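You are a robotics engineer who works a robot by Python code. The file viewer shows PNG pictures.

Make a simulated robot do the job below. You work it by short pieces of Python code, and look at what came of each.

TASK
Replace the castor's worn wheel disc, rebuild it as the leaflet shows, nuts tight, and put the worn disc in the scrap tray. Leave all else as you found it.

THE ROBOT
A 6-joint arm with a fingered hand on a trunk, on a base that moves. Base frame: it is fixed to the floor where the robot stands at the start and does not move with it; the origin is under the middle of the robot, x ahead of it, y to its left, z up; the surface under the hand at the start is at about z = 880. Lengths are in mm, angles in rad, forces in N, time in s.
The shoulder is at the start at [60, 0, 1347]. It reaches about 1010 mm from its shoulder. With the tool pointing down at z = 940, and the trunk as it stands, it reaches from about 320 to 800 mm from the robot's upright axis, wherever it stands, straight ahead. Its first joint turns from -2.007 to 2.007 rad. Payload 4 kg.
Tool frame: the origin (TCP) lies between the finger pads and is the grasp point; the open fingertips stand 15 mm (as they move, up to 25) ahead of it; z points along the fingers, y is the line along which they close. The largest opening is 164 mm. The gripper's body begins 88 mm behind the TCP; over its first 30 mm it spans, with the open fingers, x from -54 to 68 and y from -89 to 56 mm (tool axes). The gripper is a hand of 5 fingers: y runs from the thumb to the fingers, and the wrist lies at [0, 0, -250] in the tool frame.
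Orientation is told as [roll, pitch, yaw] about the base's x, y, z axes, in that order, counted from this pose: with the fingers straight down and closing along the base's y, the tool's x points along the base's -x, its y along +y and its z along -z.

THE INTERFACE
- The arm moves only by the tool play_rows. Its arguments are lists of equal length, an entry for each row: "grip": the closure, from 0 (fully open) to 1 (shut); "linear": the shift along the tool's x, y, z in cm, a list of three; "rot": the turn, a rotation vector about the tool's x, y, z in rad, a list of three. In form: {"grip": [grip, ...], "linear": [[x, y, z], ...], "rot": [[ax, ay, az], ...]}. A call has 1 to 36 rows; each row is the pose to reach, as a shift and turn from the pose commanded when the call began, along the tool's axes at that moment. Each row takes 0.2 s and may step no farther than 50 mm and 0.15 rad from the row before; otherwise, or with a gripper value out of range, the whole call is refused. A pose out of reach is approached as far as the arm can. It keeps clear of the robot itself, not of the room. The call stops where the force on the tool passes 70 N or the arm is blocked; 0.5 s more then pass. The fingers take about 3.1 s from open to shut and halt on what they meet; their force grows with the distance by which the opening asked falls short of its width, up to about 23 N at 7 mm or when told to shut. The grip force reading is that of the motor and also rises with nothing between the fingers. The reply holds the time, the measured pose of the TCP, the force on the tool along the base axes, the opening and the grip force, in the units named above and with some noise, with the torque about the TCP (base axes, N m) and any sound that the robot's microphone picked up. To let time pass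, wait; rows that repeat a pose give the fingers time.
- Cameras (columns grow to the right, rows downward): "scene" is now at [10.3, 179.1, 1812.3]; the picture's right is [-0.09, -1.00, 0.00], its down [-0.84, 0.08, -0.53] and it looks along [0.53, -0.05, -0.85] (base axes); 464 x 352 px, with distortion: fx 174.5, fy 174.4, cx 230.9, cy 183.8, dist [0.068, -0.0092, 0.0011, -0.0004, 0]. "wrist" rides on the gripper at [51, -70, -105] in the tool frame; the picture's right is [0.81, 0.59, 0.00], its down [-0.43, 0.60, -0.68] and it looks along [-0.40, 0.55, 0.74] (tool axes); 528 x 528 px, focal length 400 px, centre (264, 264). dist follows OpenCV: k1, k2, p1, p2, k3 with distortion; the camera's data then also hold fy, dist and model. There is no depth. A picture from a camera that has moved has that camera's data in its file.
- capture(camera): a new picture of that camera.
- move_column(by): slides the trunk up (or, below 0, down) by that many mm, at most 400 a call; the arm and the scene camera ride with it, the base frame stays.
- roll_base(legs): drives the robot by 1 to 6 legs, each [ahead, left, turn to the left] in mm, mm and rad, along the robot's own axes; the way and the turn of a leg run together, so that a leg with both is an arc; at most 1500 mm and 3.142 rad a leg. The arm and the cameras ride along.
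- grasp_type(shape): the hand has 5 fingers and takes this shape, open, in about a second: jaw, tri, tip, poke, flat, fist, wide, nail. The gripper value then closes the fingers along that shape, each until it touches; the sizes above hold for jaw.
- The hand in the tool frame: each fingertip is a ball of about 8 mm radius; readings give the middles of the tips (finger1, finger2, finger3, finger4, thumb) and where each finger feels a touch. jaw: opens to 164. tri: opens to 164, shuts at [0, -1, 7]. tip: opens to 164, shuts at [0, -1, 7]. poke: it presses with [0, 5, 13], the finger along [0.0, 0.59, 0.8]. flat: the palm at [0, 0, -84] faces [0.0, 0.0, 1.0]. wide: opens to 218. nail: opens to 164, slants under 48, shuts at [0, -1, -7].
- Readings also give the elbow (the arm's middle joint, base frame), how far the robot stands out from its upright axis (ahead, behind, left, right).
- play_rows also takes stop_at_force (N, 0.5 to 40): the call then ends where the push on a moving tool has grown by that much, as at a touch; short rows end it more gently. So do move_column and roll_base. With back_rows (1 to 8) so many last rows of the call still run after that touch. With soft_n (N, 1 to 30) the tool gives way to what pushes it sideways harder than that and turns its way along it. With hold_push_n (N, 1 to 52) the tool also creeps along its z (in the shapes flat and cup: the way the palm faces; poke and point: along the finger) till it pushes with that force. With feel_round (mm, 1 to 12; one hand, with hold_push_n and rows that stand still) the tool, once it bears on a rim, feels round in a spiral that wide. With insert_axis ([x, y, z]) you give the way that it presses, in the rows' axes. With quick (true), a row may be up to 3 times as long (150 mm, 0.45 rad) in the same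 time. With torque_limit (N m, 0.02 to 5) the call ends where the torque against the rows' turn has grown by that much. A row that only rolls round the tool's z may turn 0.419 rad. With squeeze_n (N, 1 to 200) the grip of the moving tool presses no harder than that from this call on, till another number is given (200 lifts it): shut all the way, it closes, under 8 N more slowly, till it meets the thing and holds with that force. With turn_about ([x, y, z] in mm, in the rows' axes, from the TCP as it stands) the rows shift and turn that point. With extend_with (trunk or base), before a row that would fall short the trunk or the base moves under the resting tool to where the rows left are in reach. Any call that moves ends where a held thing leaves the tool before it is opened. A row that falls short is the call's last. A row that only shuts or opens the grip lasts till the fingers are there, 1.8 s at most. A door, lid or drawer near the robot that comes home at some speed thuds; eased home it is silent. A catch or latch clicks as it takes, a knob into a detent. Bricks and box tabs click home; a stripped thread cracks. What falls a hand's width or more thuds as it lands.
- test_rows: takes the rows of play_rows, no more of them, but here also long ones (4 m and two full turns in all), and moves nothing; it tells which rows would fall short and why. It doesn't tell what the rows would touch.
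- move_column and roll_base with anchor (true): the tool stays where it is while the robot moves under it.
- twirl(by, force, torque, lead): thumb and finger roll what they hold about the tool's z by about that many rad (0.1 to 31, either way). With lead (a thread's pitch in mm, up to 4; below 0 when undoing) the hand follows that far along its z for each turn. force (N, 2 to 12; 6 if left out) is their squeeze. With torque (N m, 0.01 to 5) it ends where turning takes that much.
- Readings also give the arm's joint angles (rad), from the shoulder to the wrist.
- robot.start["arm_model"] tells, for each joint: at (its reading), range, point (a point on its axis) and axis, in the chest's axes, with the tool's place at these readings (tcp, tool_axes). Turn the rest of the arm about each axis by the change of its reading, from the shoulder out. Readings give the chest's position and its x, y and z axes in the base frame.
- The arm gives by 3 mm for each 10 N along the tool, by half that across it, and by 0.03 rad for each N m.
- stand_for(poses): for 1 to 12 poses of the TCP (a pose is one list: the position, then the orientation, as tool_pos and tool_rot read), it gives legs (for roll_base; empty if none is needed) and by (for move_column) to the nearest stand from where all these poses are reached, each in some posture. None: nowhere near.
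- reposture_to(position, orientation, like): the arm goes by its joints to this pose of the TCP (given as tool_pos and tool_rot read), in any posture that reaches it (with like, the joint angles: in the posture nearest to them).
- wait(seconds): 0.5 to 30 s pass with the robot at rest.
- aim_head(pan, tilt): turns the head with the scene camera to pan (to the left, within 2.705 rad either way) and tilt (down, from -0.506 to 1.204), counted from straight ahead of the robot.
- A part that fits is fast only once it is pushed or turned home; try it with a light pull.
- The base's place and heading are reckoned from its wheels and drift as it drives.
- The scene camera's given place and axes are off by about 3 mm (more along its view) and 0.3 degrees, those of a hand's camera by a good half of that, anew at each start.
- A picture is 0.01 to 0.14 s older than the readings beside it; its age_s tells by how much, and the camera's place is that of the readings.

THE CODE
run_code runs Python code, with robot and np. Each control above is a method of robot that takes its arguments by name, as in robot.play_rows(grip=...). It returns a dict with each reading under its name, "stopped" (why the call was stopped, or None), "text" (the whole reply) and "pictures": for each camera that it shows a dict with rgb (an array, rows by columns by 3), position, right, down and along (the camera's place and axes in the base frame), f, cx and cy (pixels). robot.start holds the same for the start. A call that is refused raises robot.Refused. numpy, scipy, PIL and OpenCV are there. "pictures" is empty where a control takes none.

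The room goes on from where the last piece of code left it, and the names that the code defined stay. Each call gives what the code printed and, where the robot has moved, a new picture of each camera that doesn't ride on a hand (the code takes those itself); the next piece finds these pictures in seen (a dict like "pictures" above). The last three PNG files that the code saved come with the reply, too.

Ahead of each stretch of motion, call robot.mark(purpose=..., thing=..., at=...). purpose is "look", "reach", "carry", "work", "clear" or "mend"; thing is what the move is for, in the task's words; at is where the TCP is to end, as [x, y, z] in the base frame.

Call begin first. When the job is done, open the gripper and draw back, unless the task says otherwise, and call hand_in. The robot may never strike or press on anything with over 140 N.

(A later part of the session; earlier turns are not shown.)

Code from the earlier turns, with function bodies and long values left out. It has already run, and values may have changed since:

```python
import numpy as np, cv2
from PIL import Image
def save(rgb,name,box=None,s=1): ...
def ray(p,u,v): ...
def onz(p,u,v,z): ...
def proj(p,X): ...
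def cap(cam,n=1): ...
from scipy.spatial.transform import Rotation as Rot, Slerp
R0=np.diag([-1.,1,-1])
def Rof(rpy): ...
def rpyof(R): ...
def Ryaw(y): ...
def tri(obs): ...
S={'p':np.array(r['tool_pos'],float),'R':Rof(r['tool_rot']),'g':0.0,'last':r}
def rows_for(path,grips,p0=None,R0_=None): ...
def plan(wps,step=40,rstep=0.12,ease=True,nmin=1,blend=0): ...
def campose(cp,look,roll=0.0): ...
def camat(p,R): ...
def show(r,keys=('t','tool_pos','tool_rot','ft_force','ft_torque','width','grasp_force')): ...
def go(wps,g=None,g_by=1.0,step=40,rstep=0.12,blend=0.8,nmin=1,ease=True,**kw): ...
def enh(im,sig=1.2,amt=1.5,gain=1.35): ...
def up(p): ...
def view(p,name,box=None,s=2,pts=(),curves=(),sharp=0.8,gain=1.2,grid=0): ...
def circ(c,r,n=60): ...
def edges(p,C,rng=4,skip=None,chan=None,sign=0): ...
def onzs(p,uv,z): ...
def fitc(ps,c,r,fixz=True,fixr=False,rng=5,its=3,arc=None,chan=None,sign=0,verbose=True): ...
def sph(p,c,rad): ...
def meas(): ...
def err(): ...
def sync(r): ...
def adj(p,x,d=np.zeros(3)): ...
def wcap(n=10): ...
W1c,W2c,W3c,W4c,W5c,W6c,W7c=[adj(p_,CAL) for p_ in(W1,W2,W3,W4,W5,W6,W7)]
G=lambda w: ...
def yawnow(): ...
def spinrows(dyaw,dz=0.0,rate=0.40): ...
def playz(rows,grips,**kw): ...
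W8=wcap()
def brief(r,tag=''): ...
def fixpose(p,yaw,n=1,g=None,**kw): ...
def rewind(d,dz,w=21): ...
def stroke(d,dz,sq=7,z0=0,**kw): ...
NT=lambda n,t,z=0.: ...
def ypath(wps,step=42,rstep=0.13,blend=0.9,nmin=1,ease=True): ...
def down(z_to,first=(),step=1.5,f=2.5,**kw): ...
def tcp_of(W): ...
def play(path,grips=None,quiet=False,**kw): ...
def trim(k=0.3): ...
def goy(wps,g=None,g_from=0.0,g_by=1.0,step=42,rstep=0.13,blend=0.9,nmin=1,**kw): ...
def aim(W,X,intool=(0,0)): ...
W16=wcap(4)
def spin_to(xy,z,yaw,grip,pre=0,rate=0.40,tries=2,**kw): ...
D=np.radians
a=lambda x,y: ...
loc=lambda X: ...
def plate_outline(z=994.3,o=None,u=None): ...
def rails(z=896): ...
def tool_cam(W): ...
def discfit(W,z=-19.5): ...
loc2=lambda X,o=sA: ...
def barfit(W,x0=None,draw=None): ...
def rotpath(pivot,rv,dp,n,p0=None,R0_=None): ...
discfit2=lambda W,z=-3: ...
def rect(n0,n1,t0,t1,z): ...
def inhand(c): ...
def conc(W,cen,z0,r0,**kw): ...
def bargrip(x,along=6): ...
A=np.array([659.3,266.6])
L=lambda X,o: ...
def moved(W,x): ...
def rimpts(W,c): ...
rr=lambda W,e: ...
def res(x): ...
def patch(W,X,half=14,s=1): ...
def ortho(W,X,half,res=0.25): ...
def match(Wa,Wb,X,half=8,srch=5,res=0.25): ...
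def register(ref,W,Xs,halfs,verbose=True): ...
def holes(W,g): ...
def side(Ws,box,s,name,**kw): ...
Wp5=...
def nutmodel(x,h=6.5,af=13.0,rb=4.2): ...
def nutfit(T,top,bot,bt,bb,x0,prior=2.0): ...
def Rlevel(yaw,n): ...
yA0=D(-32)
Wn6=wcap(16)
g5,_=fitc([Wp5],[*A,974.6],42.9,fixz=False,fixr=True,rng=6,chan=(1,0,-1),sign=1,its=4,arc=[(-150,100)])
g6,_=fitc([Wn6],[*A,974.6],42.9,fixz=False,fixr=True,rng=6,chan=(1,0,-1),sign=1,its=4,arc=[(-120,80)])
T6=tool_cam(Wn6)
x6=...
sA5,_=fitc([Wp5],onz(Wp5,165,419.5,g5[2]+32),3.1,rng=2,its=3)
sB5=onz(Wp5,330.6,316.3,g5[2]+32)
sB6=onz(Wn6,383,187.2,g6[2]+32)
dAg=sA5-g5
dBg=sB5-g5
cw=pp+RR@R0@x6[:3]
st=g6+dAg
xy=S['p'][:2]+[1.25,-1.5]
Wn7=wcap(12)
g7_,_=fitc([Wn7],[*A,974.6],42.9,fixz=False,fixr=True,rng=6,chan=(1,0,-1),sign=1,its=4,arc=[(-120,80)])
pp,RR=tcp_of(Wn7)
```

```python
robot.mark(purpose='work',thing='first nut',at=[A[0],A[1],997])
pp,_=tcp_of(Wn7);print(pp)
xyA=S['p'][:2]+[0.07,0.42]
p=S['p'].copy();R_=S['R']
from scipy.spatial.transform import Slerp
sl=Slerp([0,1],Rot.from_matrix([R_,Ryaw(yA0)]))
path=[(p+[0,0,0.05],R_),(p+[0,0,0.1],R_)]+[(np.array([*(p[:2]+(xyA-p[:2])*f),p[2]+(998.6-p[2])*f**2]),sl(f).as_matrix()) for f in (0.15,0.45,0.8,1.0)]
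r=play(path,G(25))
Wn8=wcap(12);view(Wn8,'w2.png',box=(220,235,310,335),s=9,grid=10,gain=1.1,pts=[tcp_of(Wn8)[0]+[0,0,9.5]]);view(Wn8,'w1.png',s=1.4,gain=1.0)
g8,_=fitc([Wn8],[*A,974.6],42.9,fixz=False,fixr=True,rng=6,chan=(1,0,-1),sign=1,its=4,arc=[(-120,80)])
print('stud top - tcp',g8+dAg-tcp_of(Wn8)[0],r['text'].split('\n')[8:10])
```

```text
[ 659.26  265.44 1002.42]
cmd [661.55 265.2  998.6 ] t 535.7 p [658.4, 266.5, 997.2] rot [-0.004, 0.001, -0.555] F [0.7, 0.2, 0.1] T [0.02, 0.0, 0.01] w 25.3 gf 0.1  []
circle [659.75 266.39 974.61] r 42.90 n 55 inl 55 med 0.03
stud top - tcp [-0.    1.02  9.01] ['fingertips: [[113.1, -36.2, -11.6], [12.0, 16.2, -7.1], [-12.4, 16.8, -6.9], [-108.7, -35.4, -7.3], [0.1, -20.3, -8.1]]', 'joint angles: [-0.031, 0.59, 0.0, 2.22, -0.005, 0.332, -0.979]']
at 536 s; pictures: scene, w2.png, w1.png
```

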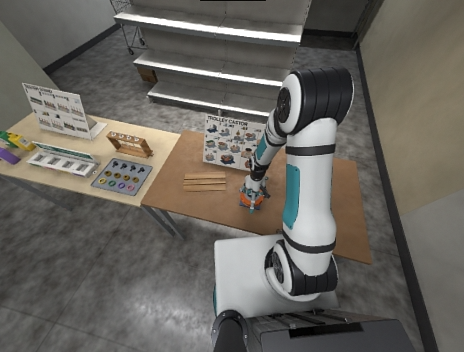

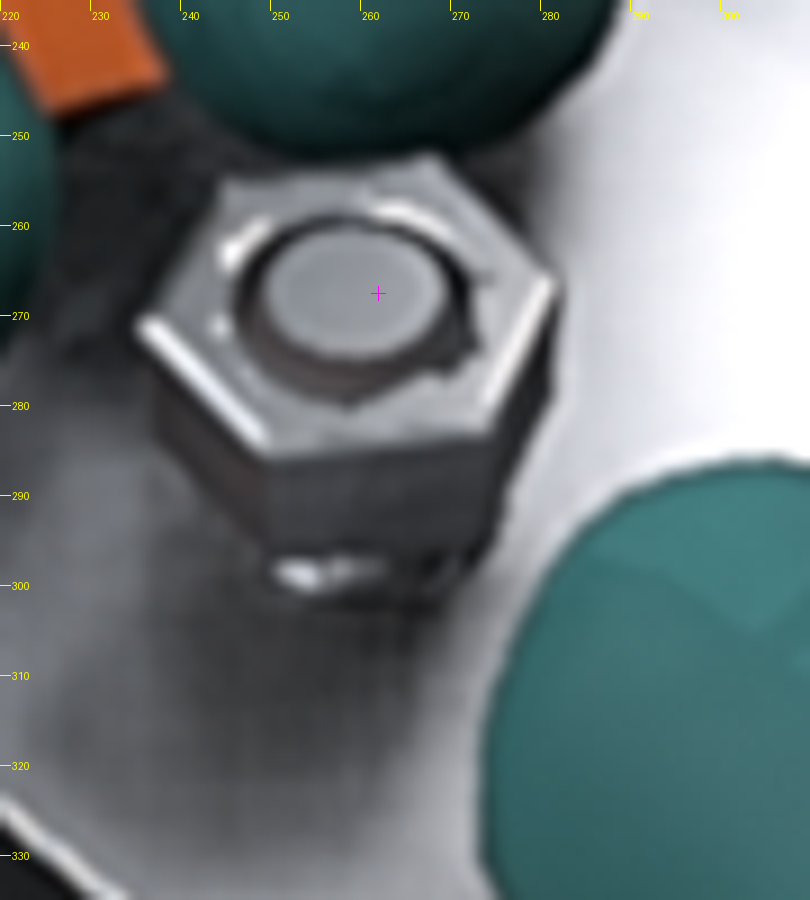

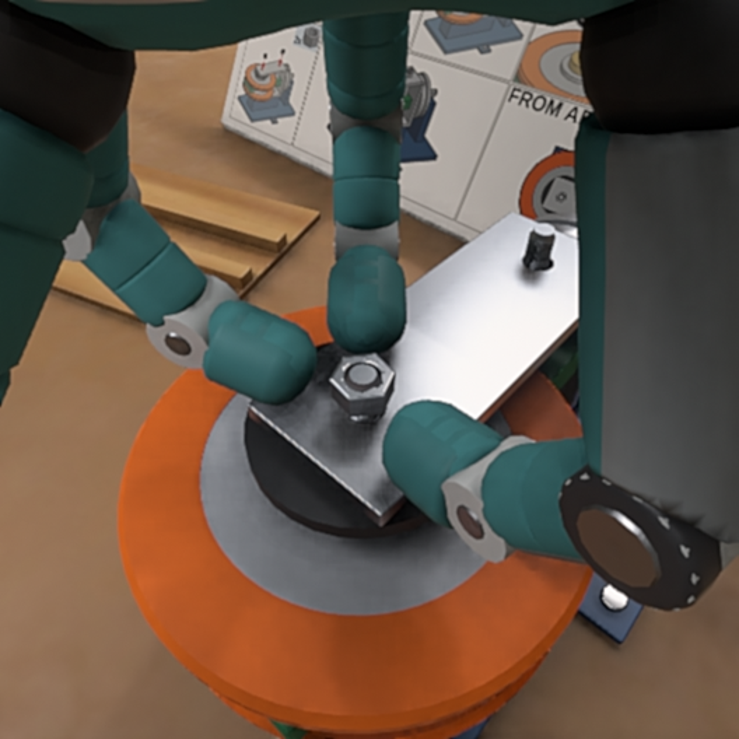

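```python
xyA=S['p'][:2]+[0,0.9]
def stroke(xy,z0,z1,y0,y1,sq=8,back=True,zb=None,rate=0.40,**kw):
    R_=Ryaw(y0);p=np.array([xy[0],xy[1],z0])
    if np.linalg.norm(S['p'][:2]-p[:2])>0.05:
        r=play([((S['p']+p)/2,R_),(p,R_),(p-[0,0,0.05],R_)],1.0,squeeze_n=sq,quiet=True);pre=[]
    else:
        d=(S['p'][2]-z0)/10;pre=[(d*0.4+0.001,0),(d*0.8+0.002,0),(d+0.003,0)]
    d0=pre[-1][0] if pre else 0
    rows=pre+[(a+d0,b) for a,b in spinrows(y1-y0,z1-z0,rate)]
    r=playz(rows,[1.0]*len(rows),squeeze_n=sq,**kw);brief(r,'turn yaw %.0f'%np.degrees(yawnow()))
    if r['stopped'] and not ('torque' in r['stopped']): return r
    if back:
        yn=yawnow();yc=rpyof(S['R'])[2];yn=yc+2*np.pi*np.round((yn-yc)/(2*np.pi))
        zb=z0 if zb is None else zb
        for k in range(2):
            rows=[(-0.002,0),(-0.004,0)][:2-k]+spinrows(y0-yn,zb-S['p'][2],0.40)
            r2=playz(rows,[G(25)]*len(rows))
            if not(r2['stopped'] and 'held thing' in r2['stopped']): break
            yn=yawnow()
        brief(r2,'back yaw %.0f'%np.degrees(yawnow()))
        if r2['stopped']: return r2
    return r
def nutlook(name='w2.png',n=8):
    W=wcap(n);view(W,name,box=(220,235,310,335),s=9,grid=10,gain=1.1,pts=[tcp_of(W)[0]+[0,0,10]]);return W
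yA1=D(-188)
r=stroke(xyA,998.0,997.0,yA0,yA1,zb=997.8)
Wn9=nutlook()
```

```text
turn yaw -188 t 539.7 p [660.8, 266.5, 997.5] rot [-0.001, -0.006, 3.005] F [1.3, 0.0, 0.2] T [-0.02, 0.0, -0.01] w 10.2 gf 5.6  ['touch: [-, [1.7, 5.8, -7.7], [-4.7, 5.7, -7.3], -, [-2.0, -7.1, -8.0]]']
back yaw -32 t 543.0 p [660.3, 266.3, 997.1] rot [-0.001, 0.006, -0.555] F [-0.2, 0.2, -0.3] T [0.02, -0.02, 0.02] w 25.2 gf 0.0  []
at 543 s; pictures: scene, w2.png
```

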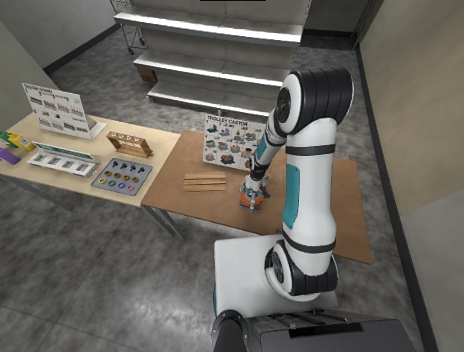

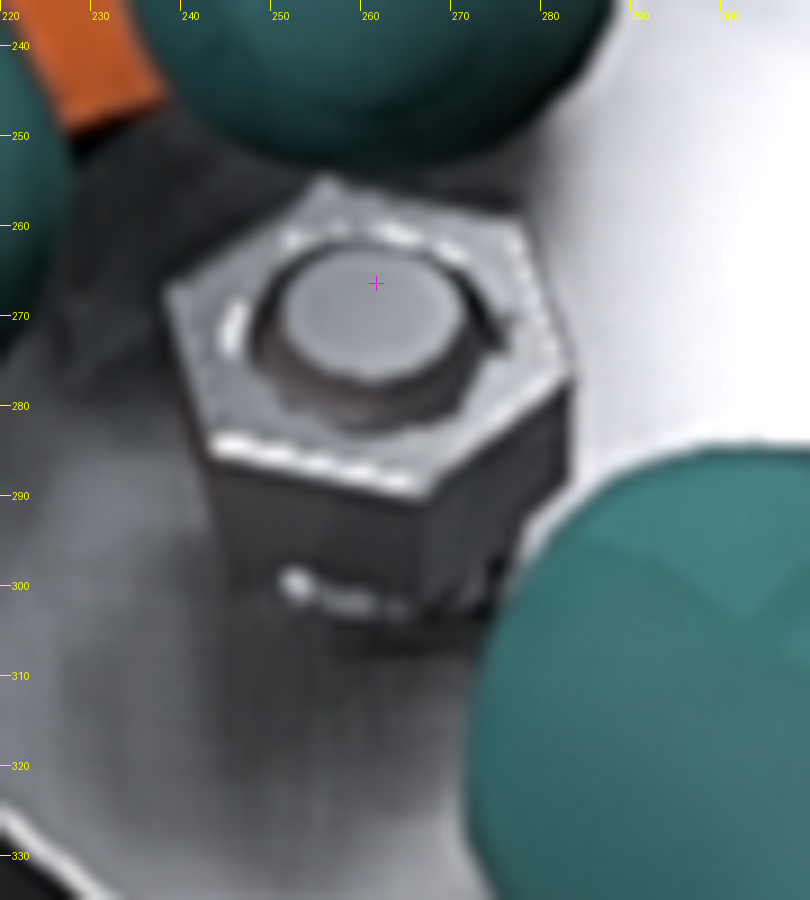

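```python
for k in range(4):
    r=stroke(xyA,997.7,997.1,yA0,yA1,zb=997.7)
    if r['stopped']: print('STOP');break
Wn10=nutlook()
```

```text
turn yaw -188 t 546.4 p [658.7, 266.6, 996.7] rot [0.002, -0.004, 3.003] F [-2.6, -2.3, -0.2] T [-0.02, -0.01, 0.0] w 10.4 gf 8.4  ['touch: [-, [6.0, 5.4, -8.1], [-3.1, 5.9, -8.2], -, [1.2, -7.3, -8.3]]']
back yaw -32 t 549.6 p [660.6, 268.1, 997.7] rot [0.0, 0.002, -0.55] F [-0.2, 0.0, -0.2] T [-0.01, -0.01, 0.0] w 25.2 gf 0.1  []
turn yaw -188 t 553.1 p [659.4, 265.9, 995.4] rot [0.001, -0.006, 2.998] F [0.5, -3.4, 0.0] T [0.05, 0.0, 0.0] w 10.3 gf 7.7  ['touch: [-, [3.4, 6.1, -8.4], [-4.6, 5.8, -7.8], -, [-2.1, -7.3, -8.1]]']
back yaw -32 t 556.4 p [659.7, 268.7, 996.8] rot [-0.003, 0.001, -0.552] F [-0.8, 1.2, 0.5] T [0.0, 0.01, 0.01] w 26.1 gf 0.1  []
turn yaw -188 t 560.0 p [659.4, 268.3, 996.3] rot [-0.002, -0.003, 3.0] F [-1.5, -3.2, 0.9] T [0.05, -0.01, -0.04] w 11.1 gf 6.1  ['touch: [-, [5.6, 6.6, -7.8], [-2.6, 6.0, -7.4], -, [1.4, -6.9, -6.8]]']
back yaw -31 t 563.3 p [659.7, 268.4, 996.4] rot [-0.004, 0.001, -0.549] F [0.3, -0.4, 0.5] T [0.04, 0.02, 0.01] w 24.8 gf 0.0  []
turn yaw -188 t 566.7 p [660.0, 267.8, 995.7] rot [-0.002, -0.004, 3.002] F [-0.5, -0.4, 0.4] T [0.01, -0.02, -0.01] w 10.0 gf 8.4  ['touch: [-, [2.8, 5.5, -8.3], [-5.7, 5.9, -6.6], -, [-0.8, -7.4, -9.1]]']
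back yaw -32 t 569.9 p [659.0, 266.8, 999.2] rot [-0.002, 0.004, -0.552] F [1.0, -0.4, 0.2] T [0.03, -0.01, 0.0] w 24.2 gf 0.1  []
at 570 s; pictures: scene, w2.png
```

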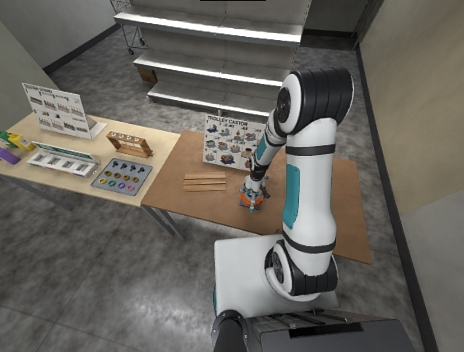

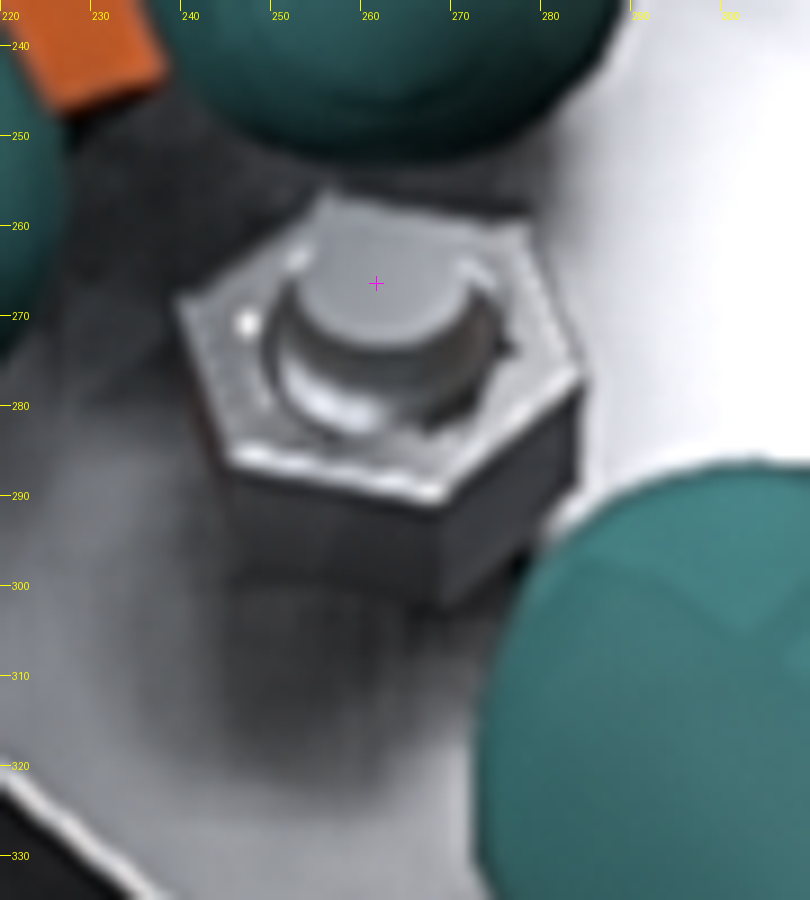

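```python
for k in range(3):
    r=stroke(xyA,997.5,997.0,yA0,yA1,sq=10,zb=997.4,torque_limit=0.2)
    if r['stopped']: print('STOP');break
Wn11=nutlook()
```

```text
turn yaw -188 t 573.3 p [661.3, 267.4, 997.3] rot [-0.003, -0.005, 2.995] F [0.6, 1.0, 2.5] T [0.0, -0.04, 0.01] w 9.9 gf 9.5  ['touch: [-, [4.9, 6.0, -5.2], [-2.6, 7.2, -5.1], -, [1.3, -6.8, -4.3]]']
back yaw -32 t 576.6 p [661.3, 267.2, 997.3] rot [0.0, 0.008, -0.555] F [-0.2, 0.1, 0.6] T [-0.03, 0.03, 0.03] w 25.0 gf 0.1  []
turn yaw -188 t 580.0 p [661.3, 267.2, 996.9] rot [0.001, -0.007, 3.001] F [0.0, -0.2, 1.9] T [0.05, -0.03, 0.01] w 9.7 gf 10.1  ['touch: [-, [2.8, 5.8, -5.7], [-5.5, 5.7, -3.8], -, [0.2, -6.7, -3.6]]']
back yaw -32 t 583.3 p [661.2, 267.8, 997.0] rot [-0.002, 0.003, -0.557] F [0.3, -0.4, -0.7] T [0.02, -0.02, -0.02] w 25.0 gf 0.1  []
turn yaw -188 t 586.7 p [661.2, 266.9, 997.3] rot [0.002, -0.005, 2.997] F [-0.1, -2.4, 3.5] T [-0.02, -0.02, 0.01] w 8.9 gf 9.6  ['touch: [-, [4.0, 6.5, -2.6], [-2.6, 5.6, -2.8], -, [2.0, -7.1, -2.6]]']
back yaw -32 t 590.5 p [661.1, 267.3, 997.4] rot [0.001, 0.0, -0.551] F [-0.4, -0.7, -0.3] T [0.0, -0.02, -0.01] w 24.8 gf 0.1  []
at 591 s; pictures: scene, w2.png
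```

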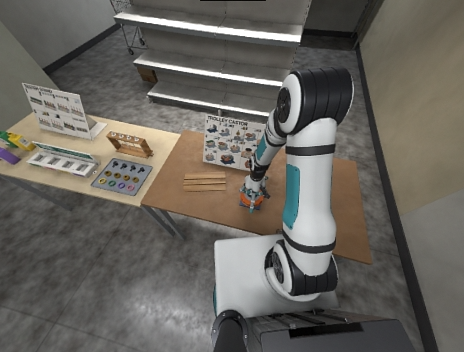

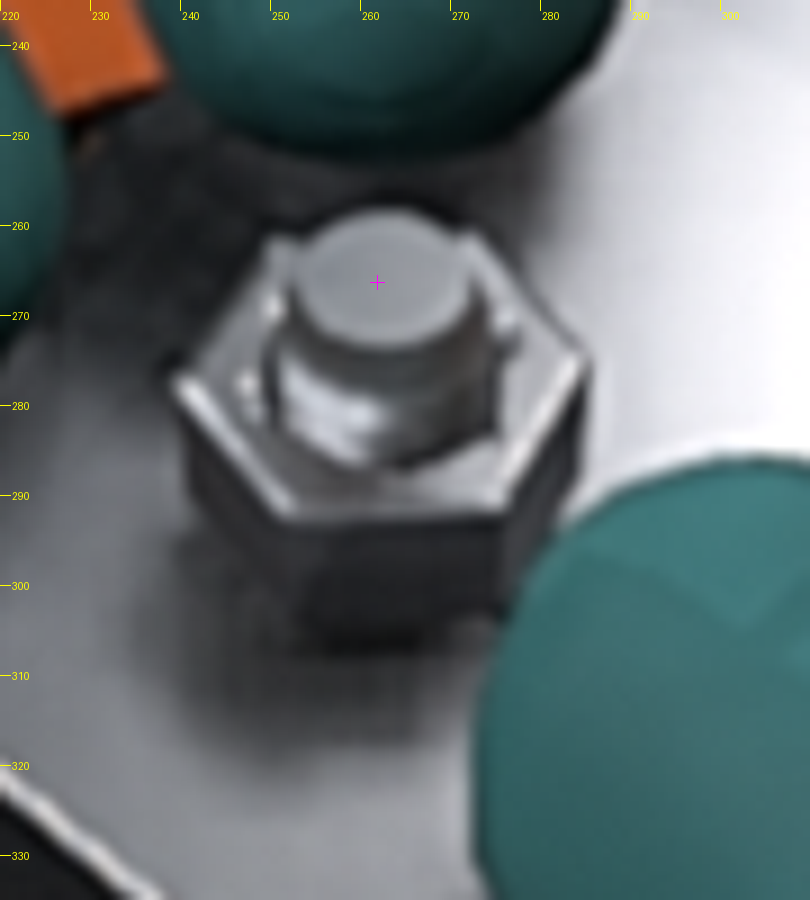

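```python
r=stroke(xyA,996.6,996.2,yA0,yA1,sq=16,back=False,rate=0.22,torque_limit=0.2)
print(r['text'].split('\n')[8:10])
Wn12=nutlook()
```

```text
turn yaw -188 t 595.1 p [659.7, 267.1, 995.1] rot [-0.001, -0.002, 3.001] F [0.1, -0.8, 3.3] T [0.03, -0.04, 0.03] w 8.6 gf 16.0  ['touch: [-, [5.3, 4.9, -3.3], [-5.2, 4.2, -3.0], -, [0.2, -6.9, -3.5]]']
['fingertips: [[94.2, -31.2, 3.6], [6.9, 9.7, -5.7], [-6.6, 10.3, -8.1], [-94.1, -30.7, 2.9], [0.3, -12.2, -7.2]]', 'touch: [-, [5.3, 4.9, -3.3], [-5.2, 4.2, -3.0], -, [0.2, -6.9, -3.5]]']
at 595 s; pictures: scene, w2.png
```

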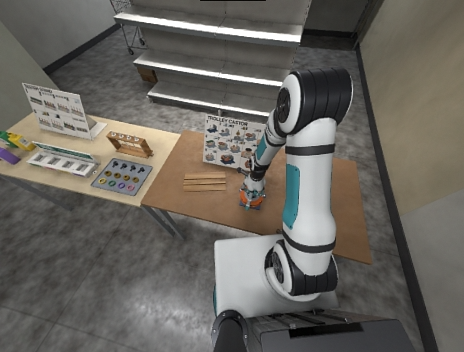

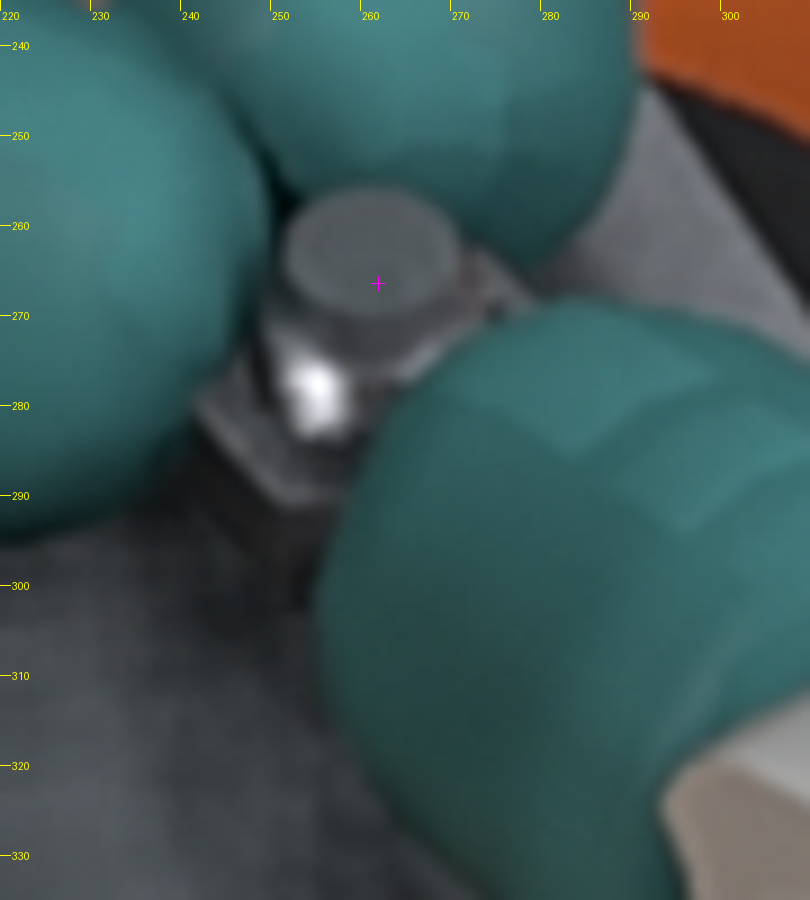

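```python
def backstroke(y0,zb):
    yn=yawnow();yc=rpyof(S['R'])[2];yn=yc+2*np.pi*np.round((yn-yc)/(2*np.pi))
    for k in range(2):
        rows=[(-0.002,0),(-0.004,0)][:2-k]+spinrows(y0-yn,zb-S['p'][2],0.40)
        r2=playz(rows,[G(25)]*len(rows))
        if not(r2['stopped'] and 'held thing' in r2['stopped']): break
        yn=yawnow()
    brief(r2,'back yaw %.0f'%np.degrees(yawnow()));return r2
r=backstroke(yA0,996.8)
Wn13=nutlook('w1.png')
r=stroke(xyA,996.4,996.0,yA0,yA1,sq=18,back=False,rate=0.22,torque_limit=0.2)
print(r['text'].split('\n')[8:10])
Wn14=nutlook()
```

```text
back yaw -32 t 598.4 p [659.9, 266.9, 995.2] rot [-0.002, 0.001, -0.554] F [0.0, -0.1, 0.2] T [-0.03, -0.03, 0.01] w 25.1 gf 0.0  []
turn yaw -188 t 603.0 p [659.9, 267.5, 995.6] rot [-0.003, -0.007, 3.002] F [0.1, 0.3, 4.0] T [0.02, 0.0, 0.05] w 8.7 gf 17.9  ['touch: [-, [5.3, 4.9, -2.2], [-2.5, 7.0, -2.9], -, [0.4, -6.9, -2.2]]']
['fingertips: [[90.2, -30.3, 4.6], [9.7, 9.4, -7.8], [-6.6, 10.9, -7.7], [-95.3, -30.4, 2.6], [0.1, -12.2, -6.8]]', 'touch: [-, [5.3, 4.9, -2.2], [-2.5, 7.0, -2.9], -, [0.4, -6.9, -2.2]]']
at 603 s; pictures: scene, w1.png, w2.png
```

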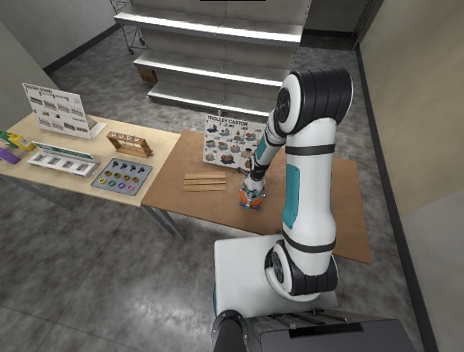

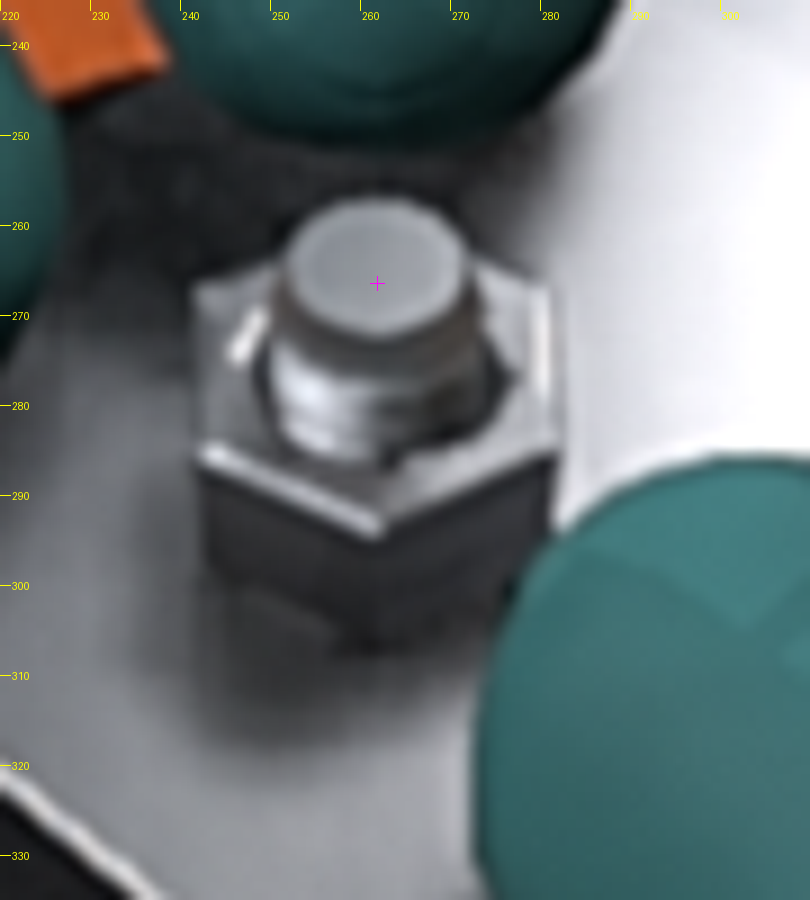

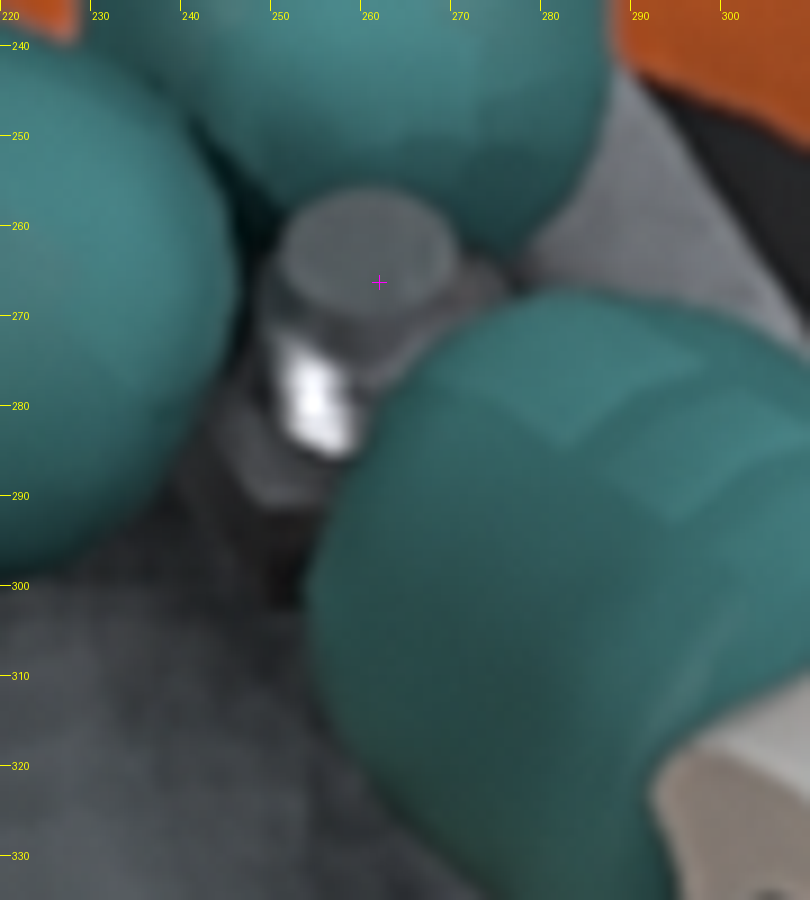

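```python
def ftmean(n=30):
    R_=[robot.capture(camera='wrist') for i in range(n)]
    if 'ft_torque' not in R_[0]: print(R_[0].keys());return
    F=np.array([q['ft_force'] for q in R_]);T=np.array([q['ft_torque'] for q in R_]);print('F',F.mean(0).round(2),'T',np.round(T.mean(0)*1000),'+-',np.round(T.std(0)*1000/np.sqrt(n)),'t',R_[-1]['t'])
    return F.mean(0),T.mean(0)
ftmean()
for nm in ['W8','W9','W10','W11','W12','W13','WA','W14','W15','W16','W17','W18','W19','WB','W14c','W20']:
    Wx=globals()[nm]
    try:
        pp,RR=tcp_of(Wx);print(nm,pp,np.degrees(rpyof(RR)).round(0))
    except Exception as e: print(nm,e)
```

```text
dict_keys(['stopped', 'text', 'taken', 'pictures'])
W8 [658.89 267.07 994.95] [ -0.  -0. 114.]
W9 [ 660.64  267.   1000.59] [-1. -1. 19.]
W10 [ 659.58  265.21 1027.2 ] [ -0.  -0. 113.]
W11 [ 658.18  266.02 1014.27] [  0.  -0. 114.]
W12 [ 659.4   267.48 1030.06] [  0.  -0. 114.]
W13 [521.43  29.73 909.77] [ -0.   0. 114.]
WA [520.26  31.84 914.04] [ -0.   0. 113.]
W14 [ 734.57  239.11 1031.32] [ -0.  -0. 160.]
W15 [ 733.03  238.1  1010.65] [  -0.   -0. -140.]
W16 [731.87 237.16 994.54] [   0.   -0. -122.]
W17 [ 734.68  239.79 1009.34] [   0.    0. -140.]
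W18 [732.83 237.44 996.13] [ -0.   0. -66.]
W19 [ 732.    240.02 1029.65] [-0.  0. 18.]
WB [545.71  82.43 912.59] [-0.  0. 32.]
W14c [ 734.57  239.11 1031.32] [ -0.  -0. 160.]
W20 [ 700.6   253.62 1022.51] [ -0.  -0. -21.]
at 603 s; pictures: none, as the robot has not moved
```

```python
side([W8,W16,Wn13],(228,240,296,320),6,'w1.png',grid=10,gain=1.2)
for nm in ['W0','W1','W2','W3','W4','W5','W6','W7','W1c','W5c','W6c','W7c']:
    Wx=globals()[nm];print(nm,np.round(Wx['position']),np.round(Wx['along'],2))
```

```text
W0 [ 388. -312. 1285.] [ 0.4   0.55 -0.74]
W1 [ 571.  -13. 1285.] [ 0.4   0.55 -0.74]
W2 [ 656.  451. 1278.] [ 0.83 -0.3  -0.47]
W3 [ 568.  319. 1190.] [ 0.53 -0.43 -0.73]
W4 [ 583.  304. 1127.] [ 0.6  -0.3  -0.74]
W5 [ 584.  306. 1099.] [ 0.6  -0.3  -0.74]
W6 [ 635.  184. 1106.] [ 0.2   0.64 -0.74]
W7 [ 693.  188. 1111.] [-0.27  0.61 -0.74]
W1c [ 572.  -13. 1285.] [ 0.39  0.55 -0.74]
W5c [ 584.  305. 1099.] [ 0.6  -0.3  -0.74]
W6c [ 636.  184. 1106.] [ 0.2   0.64 -0.74]
W7c [ 694.  189. 1111.] [-0.27  0.61 -0.74]
at 603 s; pictures: t_.png, w1.png
```

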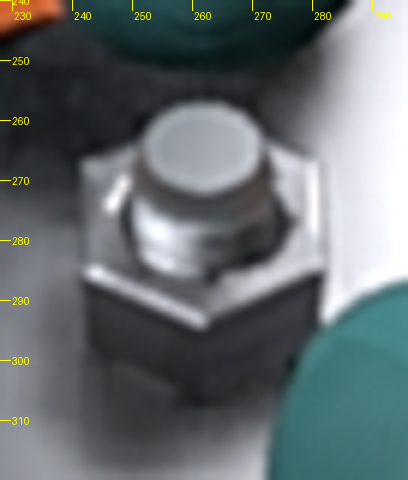

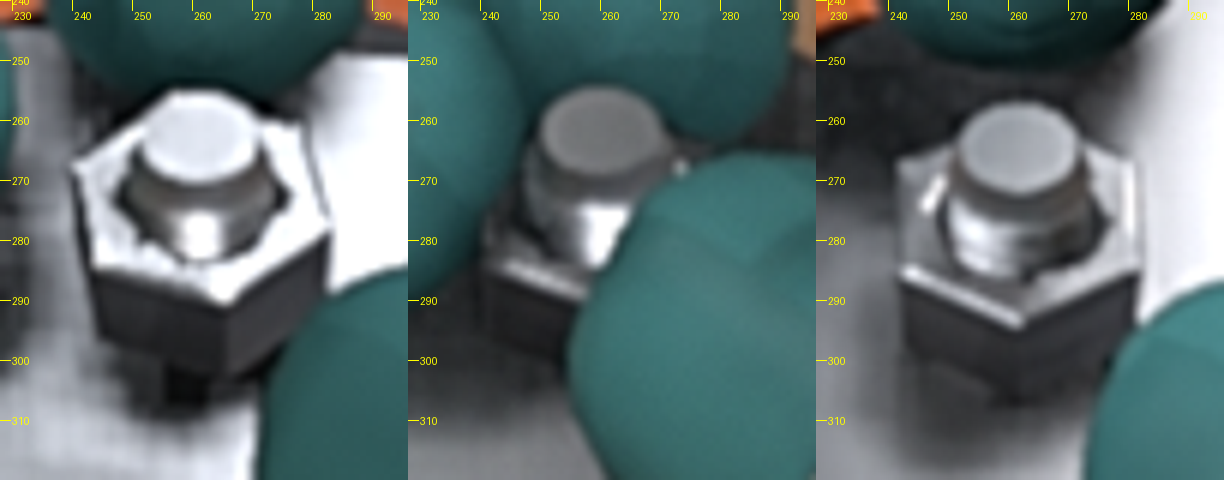

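```python
def flipif(Wx): return Wx if Wx['down'][2]<0 else up(Wx)
ims=[]
for nm in ['W4c','W5c','W6c','W7c']:
    Wx=flipif(globals()[nm]);u,v=proj(Wx,[*A,1002])[0];print(nm,u,v,Wx['position'])
    view(Wx,'/tmp/t_.png',box=(u-32,v-38,u+32,v+38),s=7,grid=10);ims.append(Image.open('/tmp/t_.png').copy())
im=Image.new('RGB',(ims[0].width*2+14,ims[0].height*2+14))
for k,i in enumerate(ims): im.paste(i,((k%2)*(ims[0].width+7),(k//2)*(ims[0].height+7)))
im.save('w1.png')
```

```text
W4c 258.51604720714704 322.2143879110789 [ 582.7   302.43 1127.13]
W5c 266.92364319182946 274.5906048134922 [ 584.3   304.93 1099.23]
W6c 259.1207478459196 282.6298252086056 [ 635.97  184.1  1105.82]
W7c 264.8717415035956 292.44993257178294 [ 693.61  188.9  1111.31]
at 603 s; pictures: t_.png, w1.png
```

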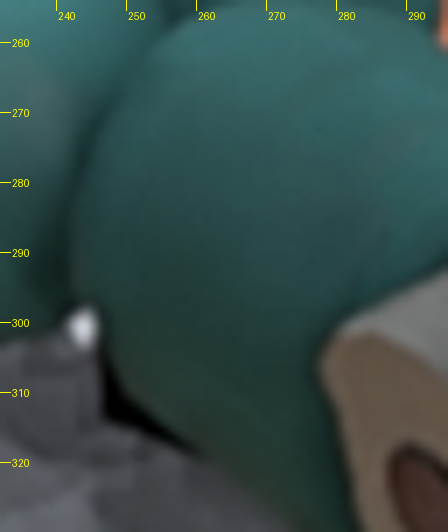

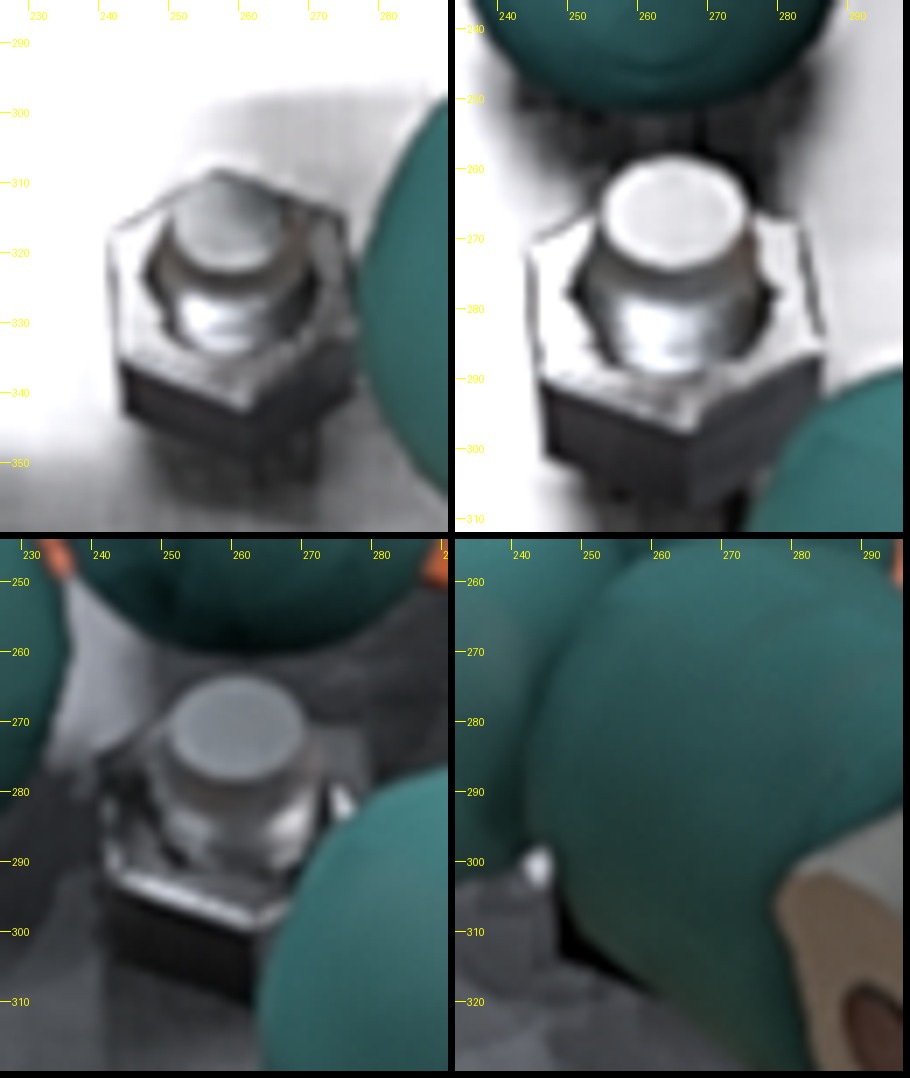

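```python
r=backstroke(yA0,996.6)
Wn15=nutlook('w1.png')
r=stroke(xyA,996.0,995.7,yA0,D(-32-60),sq=23,back=False,rate=0.10,torque_limit=0.25)
print(r['text'].split('\n')[8:10])
Wn16=nutlook()
```

```text
back yaw -32 t 606.2 p [659.4, 267.2, 994.7] rot [0.003, 0.008, -0.556] F [0.3, -0.3, -0.6] T [-0.02, -0.01, 0.0] w 25.3 gf 0.1  []
turn yaw -92 t 611.5 p [659.3, 267.6, 998.1] rot [-0.005, 0.006, -1.601] F [-1.5, -0.5, 5.7] T [-0.01, -0.03, 0.15] w 8.4 gf 22.9  ['touch: [-, [5.0, 4.3, -2.2], [-5.8, 4.7, -1.9], -, [0.2, -6.8, -1.2]]']
['fingertips: [[88.3, -29.5, 4.7], [6.6, 10.2, -8.1], [-7.5, 9.6, -7.6], [-95.9, -31.2, 1.7], [-0.1, -12.2, -6.5]]', 'touch: [-, [5.0, 4.3, -2.2], [-5.8, 4.7, -1.9], -, [0.2, -6.8, -1.2]]']
at 612 s; pictures: scene, w1.png, w2.png
```

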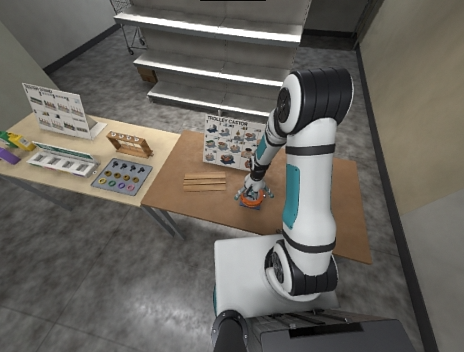

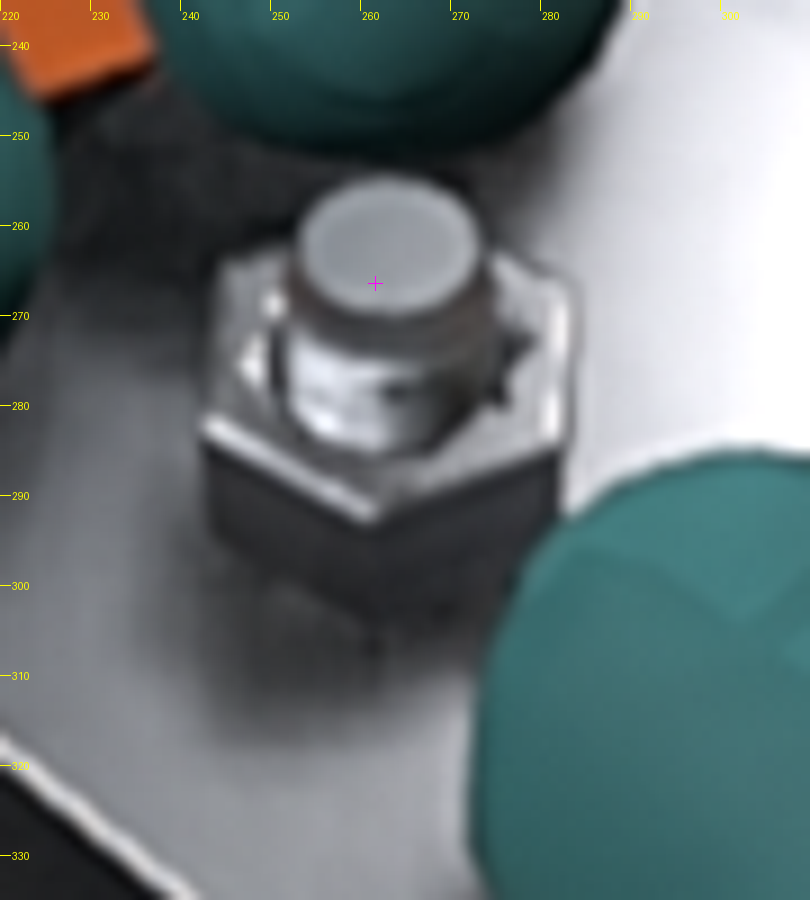

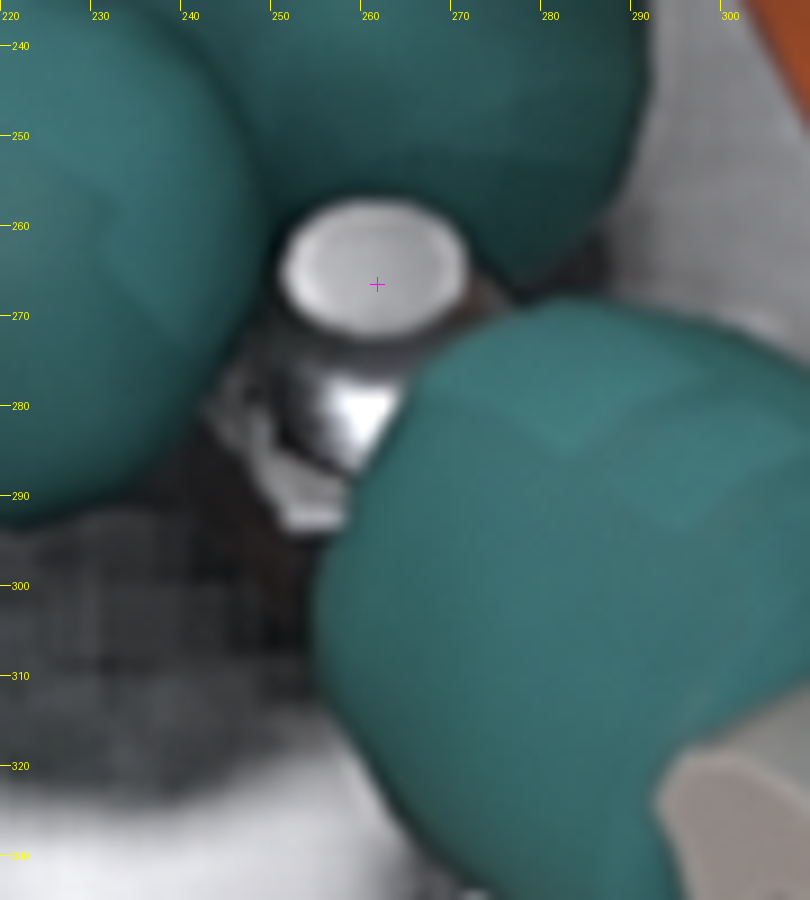

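```python
rows=[(0.002*k,0.06*k) for k in range(1,8)];rows+=[rows[-1]]*3
r=playz(rows,[1.0]*len(rows),squeeze_n=23,torque_limit=0.3);brief(r,'yaw %.0f'%np.degrees(yawnow()))
print(r['text'])
Wn17=nutlook()
```

```text
yaw -116 t 613.6 p [659.9, 268.0, 997.9] rot [-0.003, 0.0, -2.018] F [-1.5, -1.0, 8.1] T [-0.04, 0.03, 0.09] w 8.5 gf 23.1  ['touch: [-, [1.9, 6.8, -0.9], [-5.5, 6.5, -1.3], -, [-2.8, -6.8, 0.2]]']
t: 613.6
tool_pos: [659.9, 268.0, 997.9]
tool_rot: [-0.003, 0.0, -2.018]
ft_force: [-1.5, -1.0, 8.1]
mean force: [-0.87, -0.14, 7.97]
ft_torque: [-0.04, 0.03, 0.09]
width: 8.5
grasp_force: 23.1
shape: nail
fingertips: [[88.3, -29.5, 4.7], [6.6, 10.2, -8.1], [-7.1, 11.4, -7.6], [-95.9, -31.2, 1.7], [-0.1, -12.2, -6.5]]
touch: [-, [1.9, 6.8, -0.9], [-5.5, 6.5, -1.3], -, [-2.8, -6.8, 0.2]]
joint angles: [-0.033, 0.593, 0.0, 2.217, 0.003, 0.332, 0.476]
elbow: [490.8, 262.8, 1622.2]
joints allow a turn about the tool's z of: [2.443, -3.491]
trunk travel left (down, up): [-875.0, 115.0]
robot x, y, heading: [200.5, 255.7, -0.002]
stands out: [527.0, 326.0, 308.0, 308.0]
chest position: [202.6, 254.3, 1347.6]
chest axes: [[1.0, -0.0009, -0.0008], [0.0009, 1.0, -0.0009], [0.0008, 0.0009, 1.0]]
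head pan, tilt: [-0.094, 1.012]
at 614 s; pictures: scene, w2.png
```

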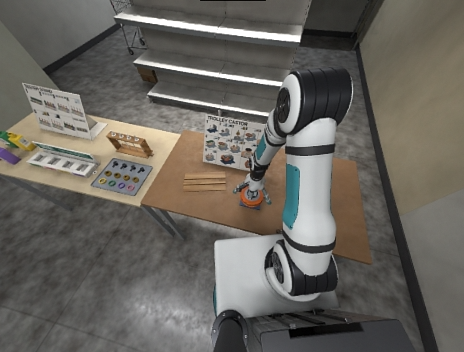

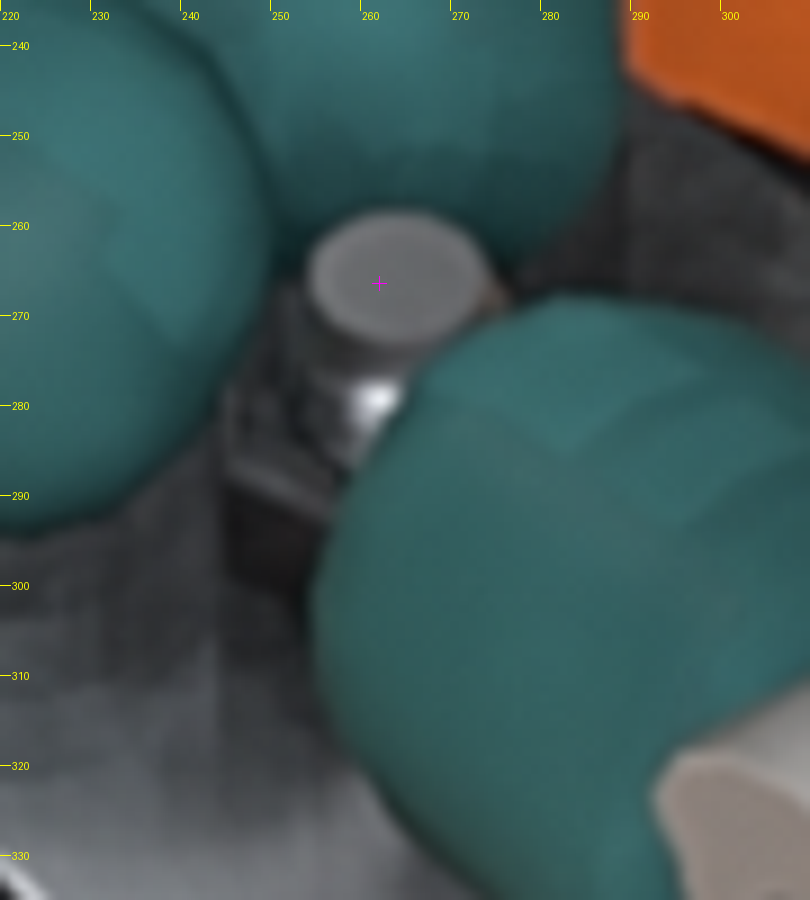

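```python
Wx=flipif(W2c);view(Wx,'w1.png',s=2)
view(Wn8,'w2.png',box=(150,0,430,180),s=4)
side([W5c if W5c['down'][2]<0 else up(W5c),Wn15],(232,245,296,315),8,'w3.png',grid=5,gain=0.8)
```

```text
at 614 s; pictures: w2.png, t_.png, w3.png
```

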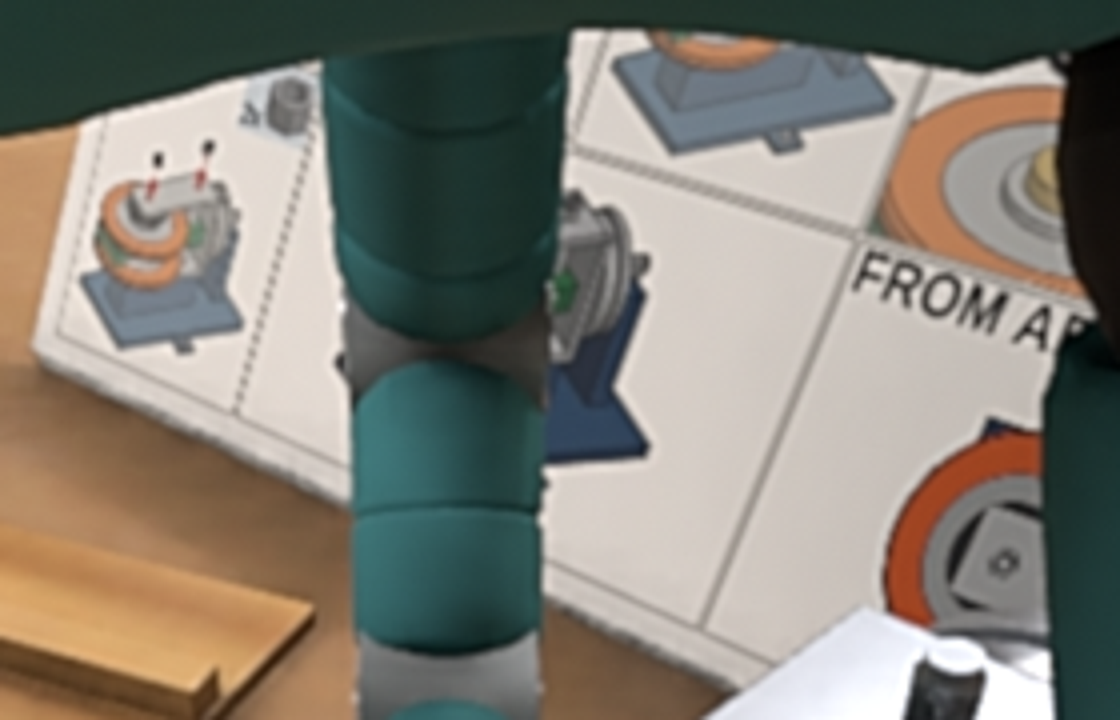

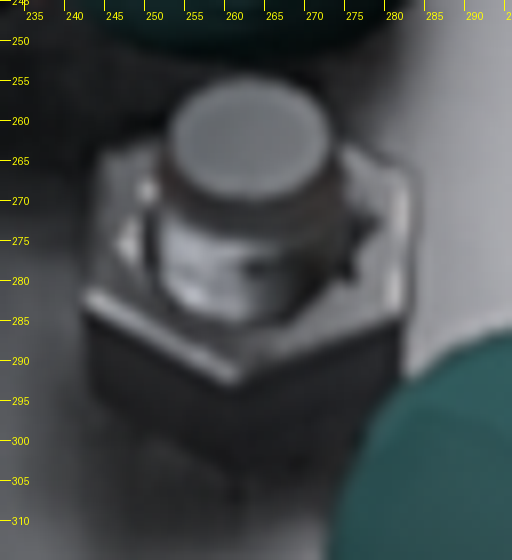

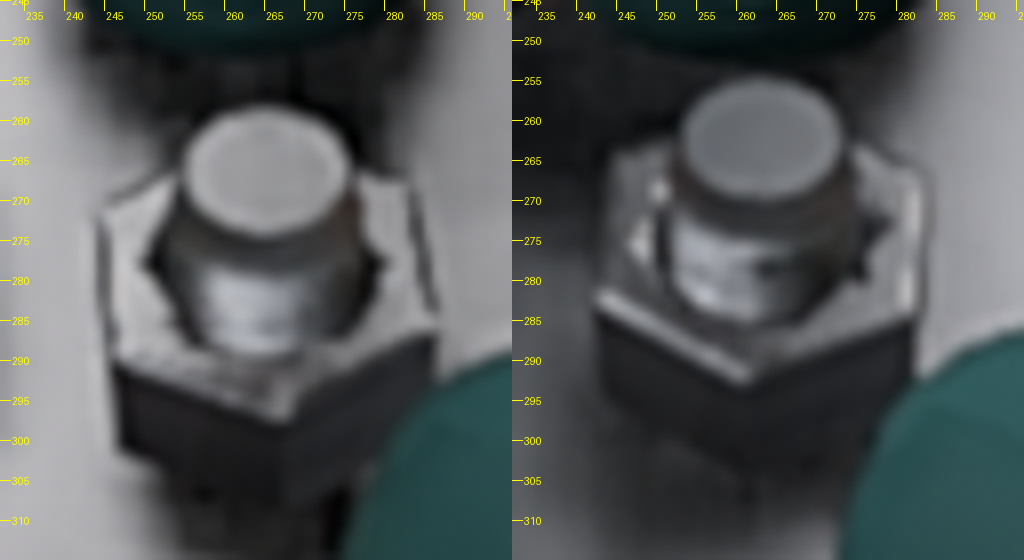

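```python
def side(Ws,box,s,name,**kw):
    ims=[]
    for Wx in Ws:
        view(Wx,'/tmp/t_.bmp',box=box,s=s,**kw);ims.append(Image.open('/tmp/t_.bmp').copy())
    im=Image.new('RGB',(sum(i.width for i in ims),ims[0].height));x=0
    for i in ims: im.paste(i,(x,0));x+=i.width
    im.save(name)
Wx=flipif(W2c);view(Wx,'w1.png',s=2.2,gain=1.0)
```

```text
at 614 s; pictures: w1.png
```

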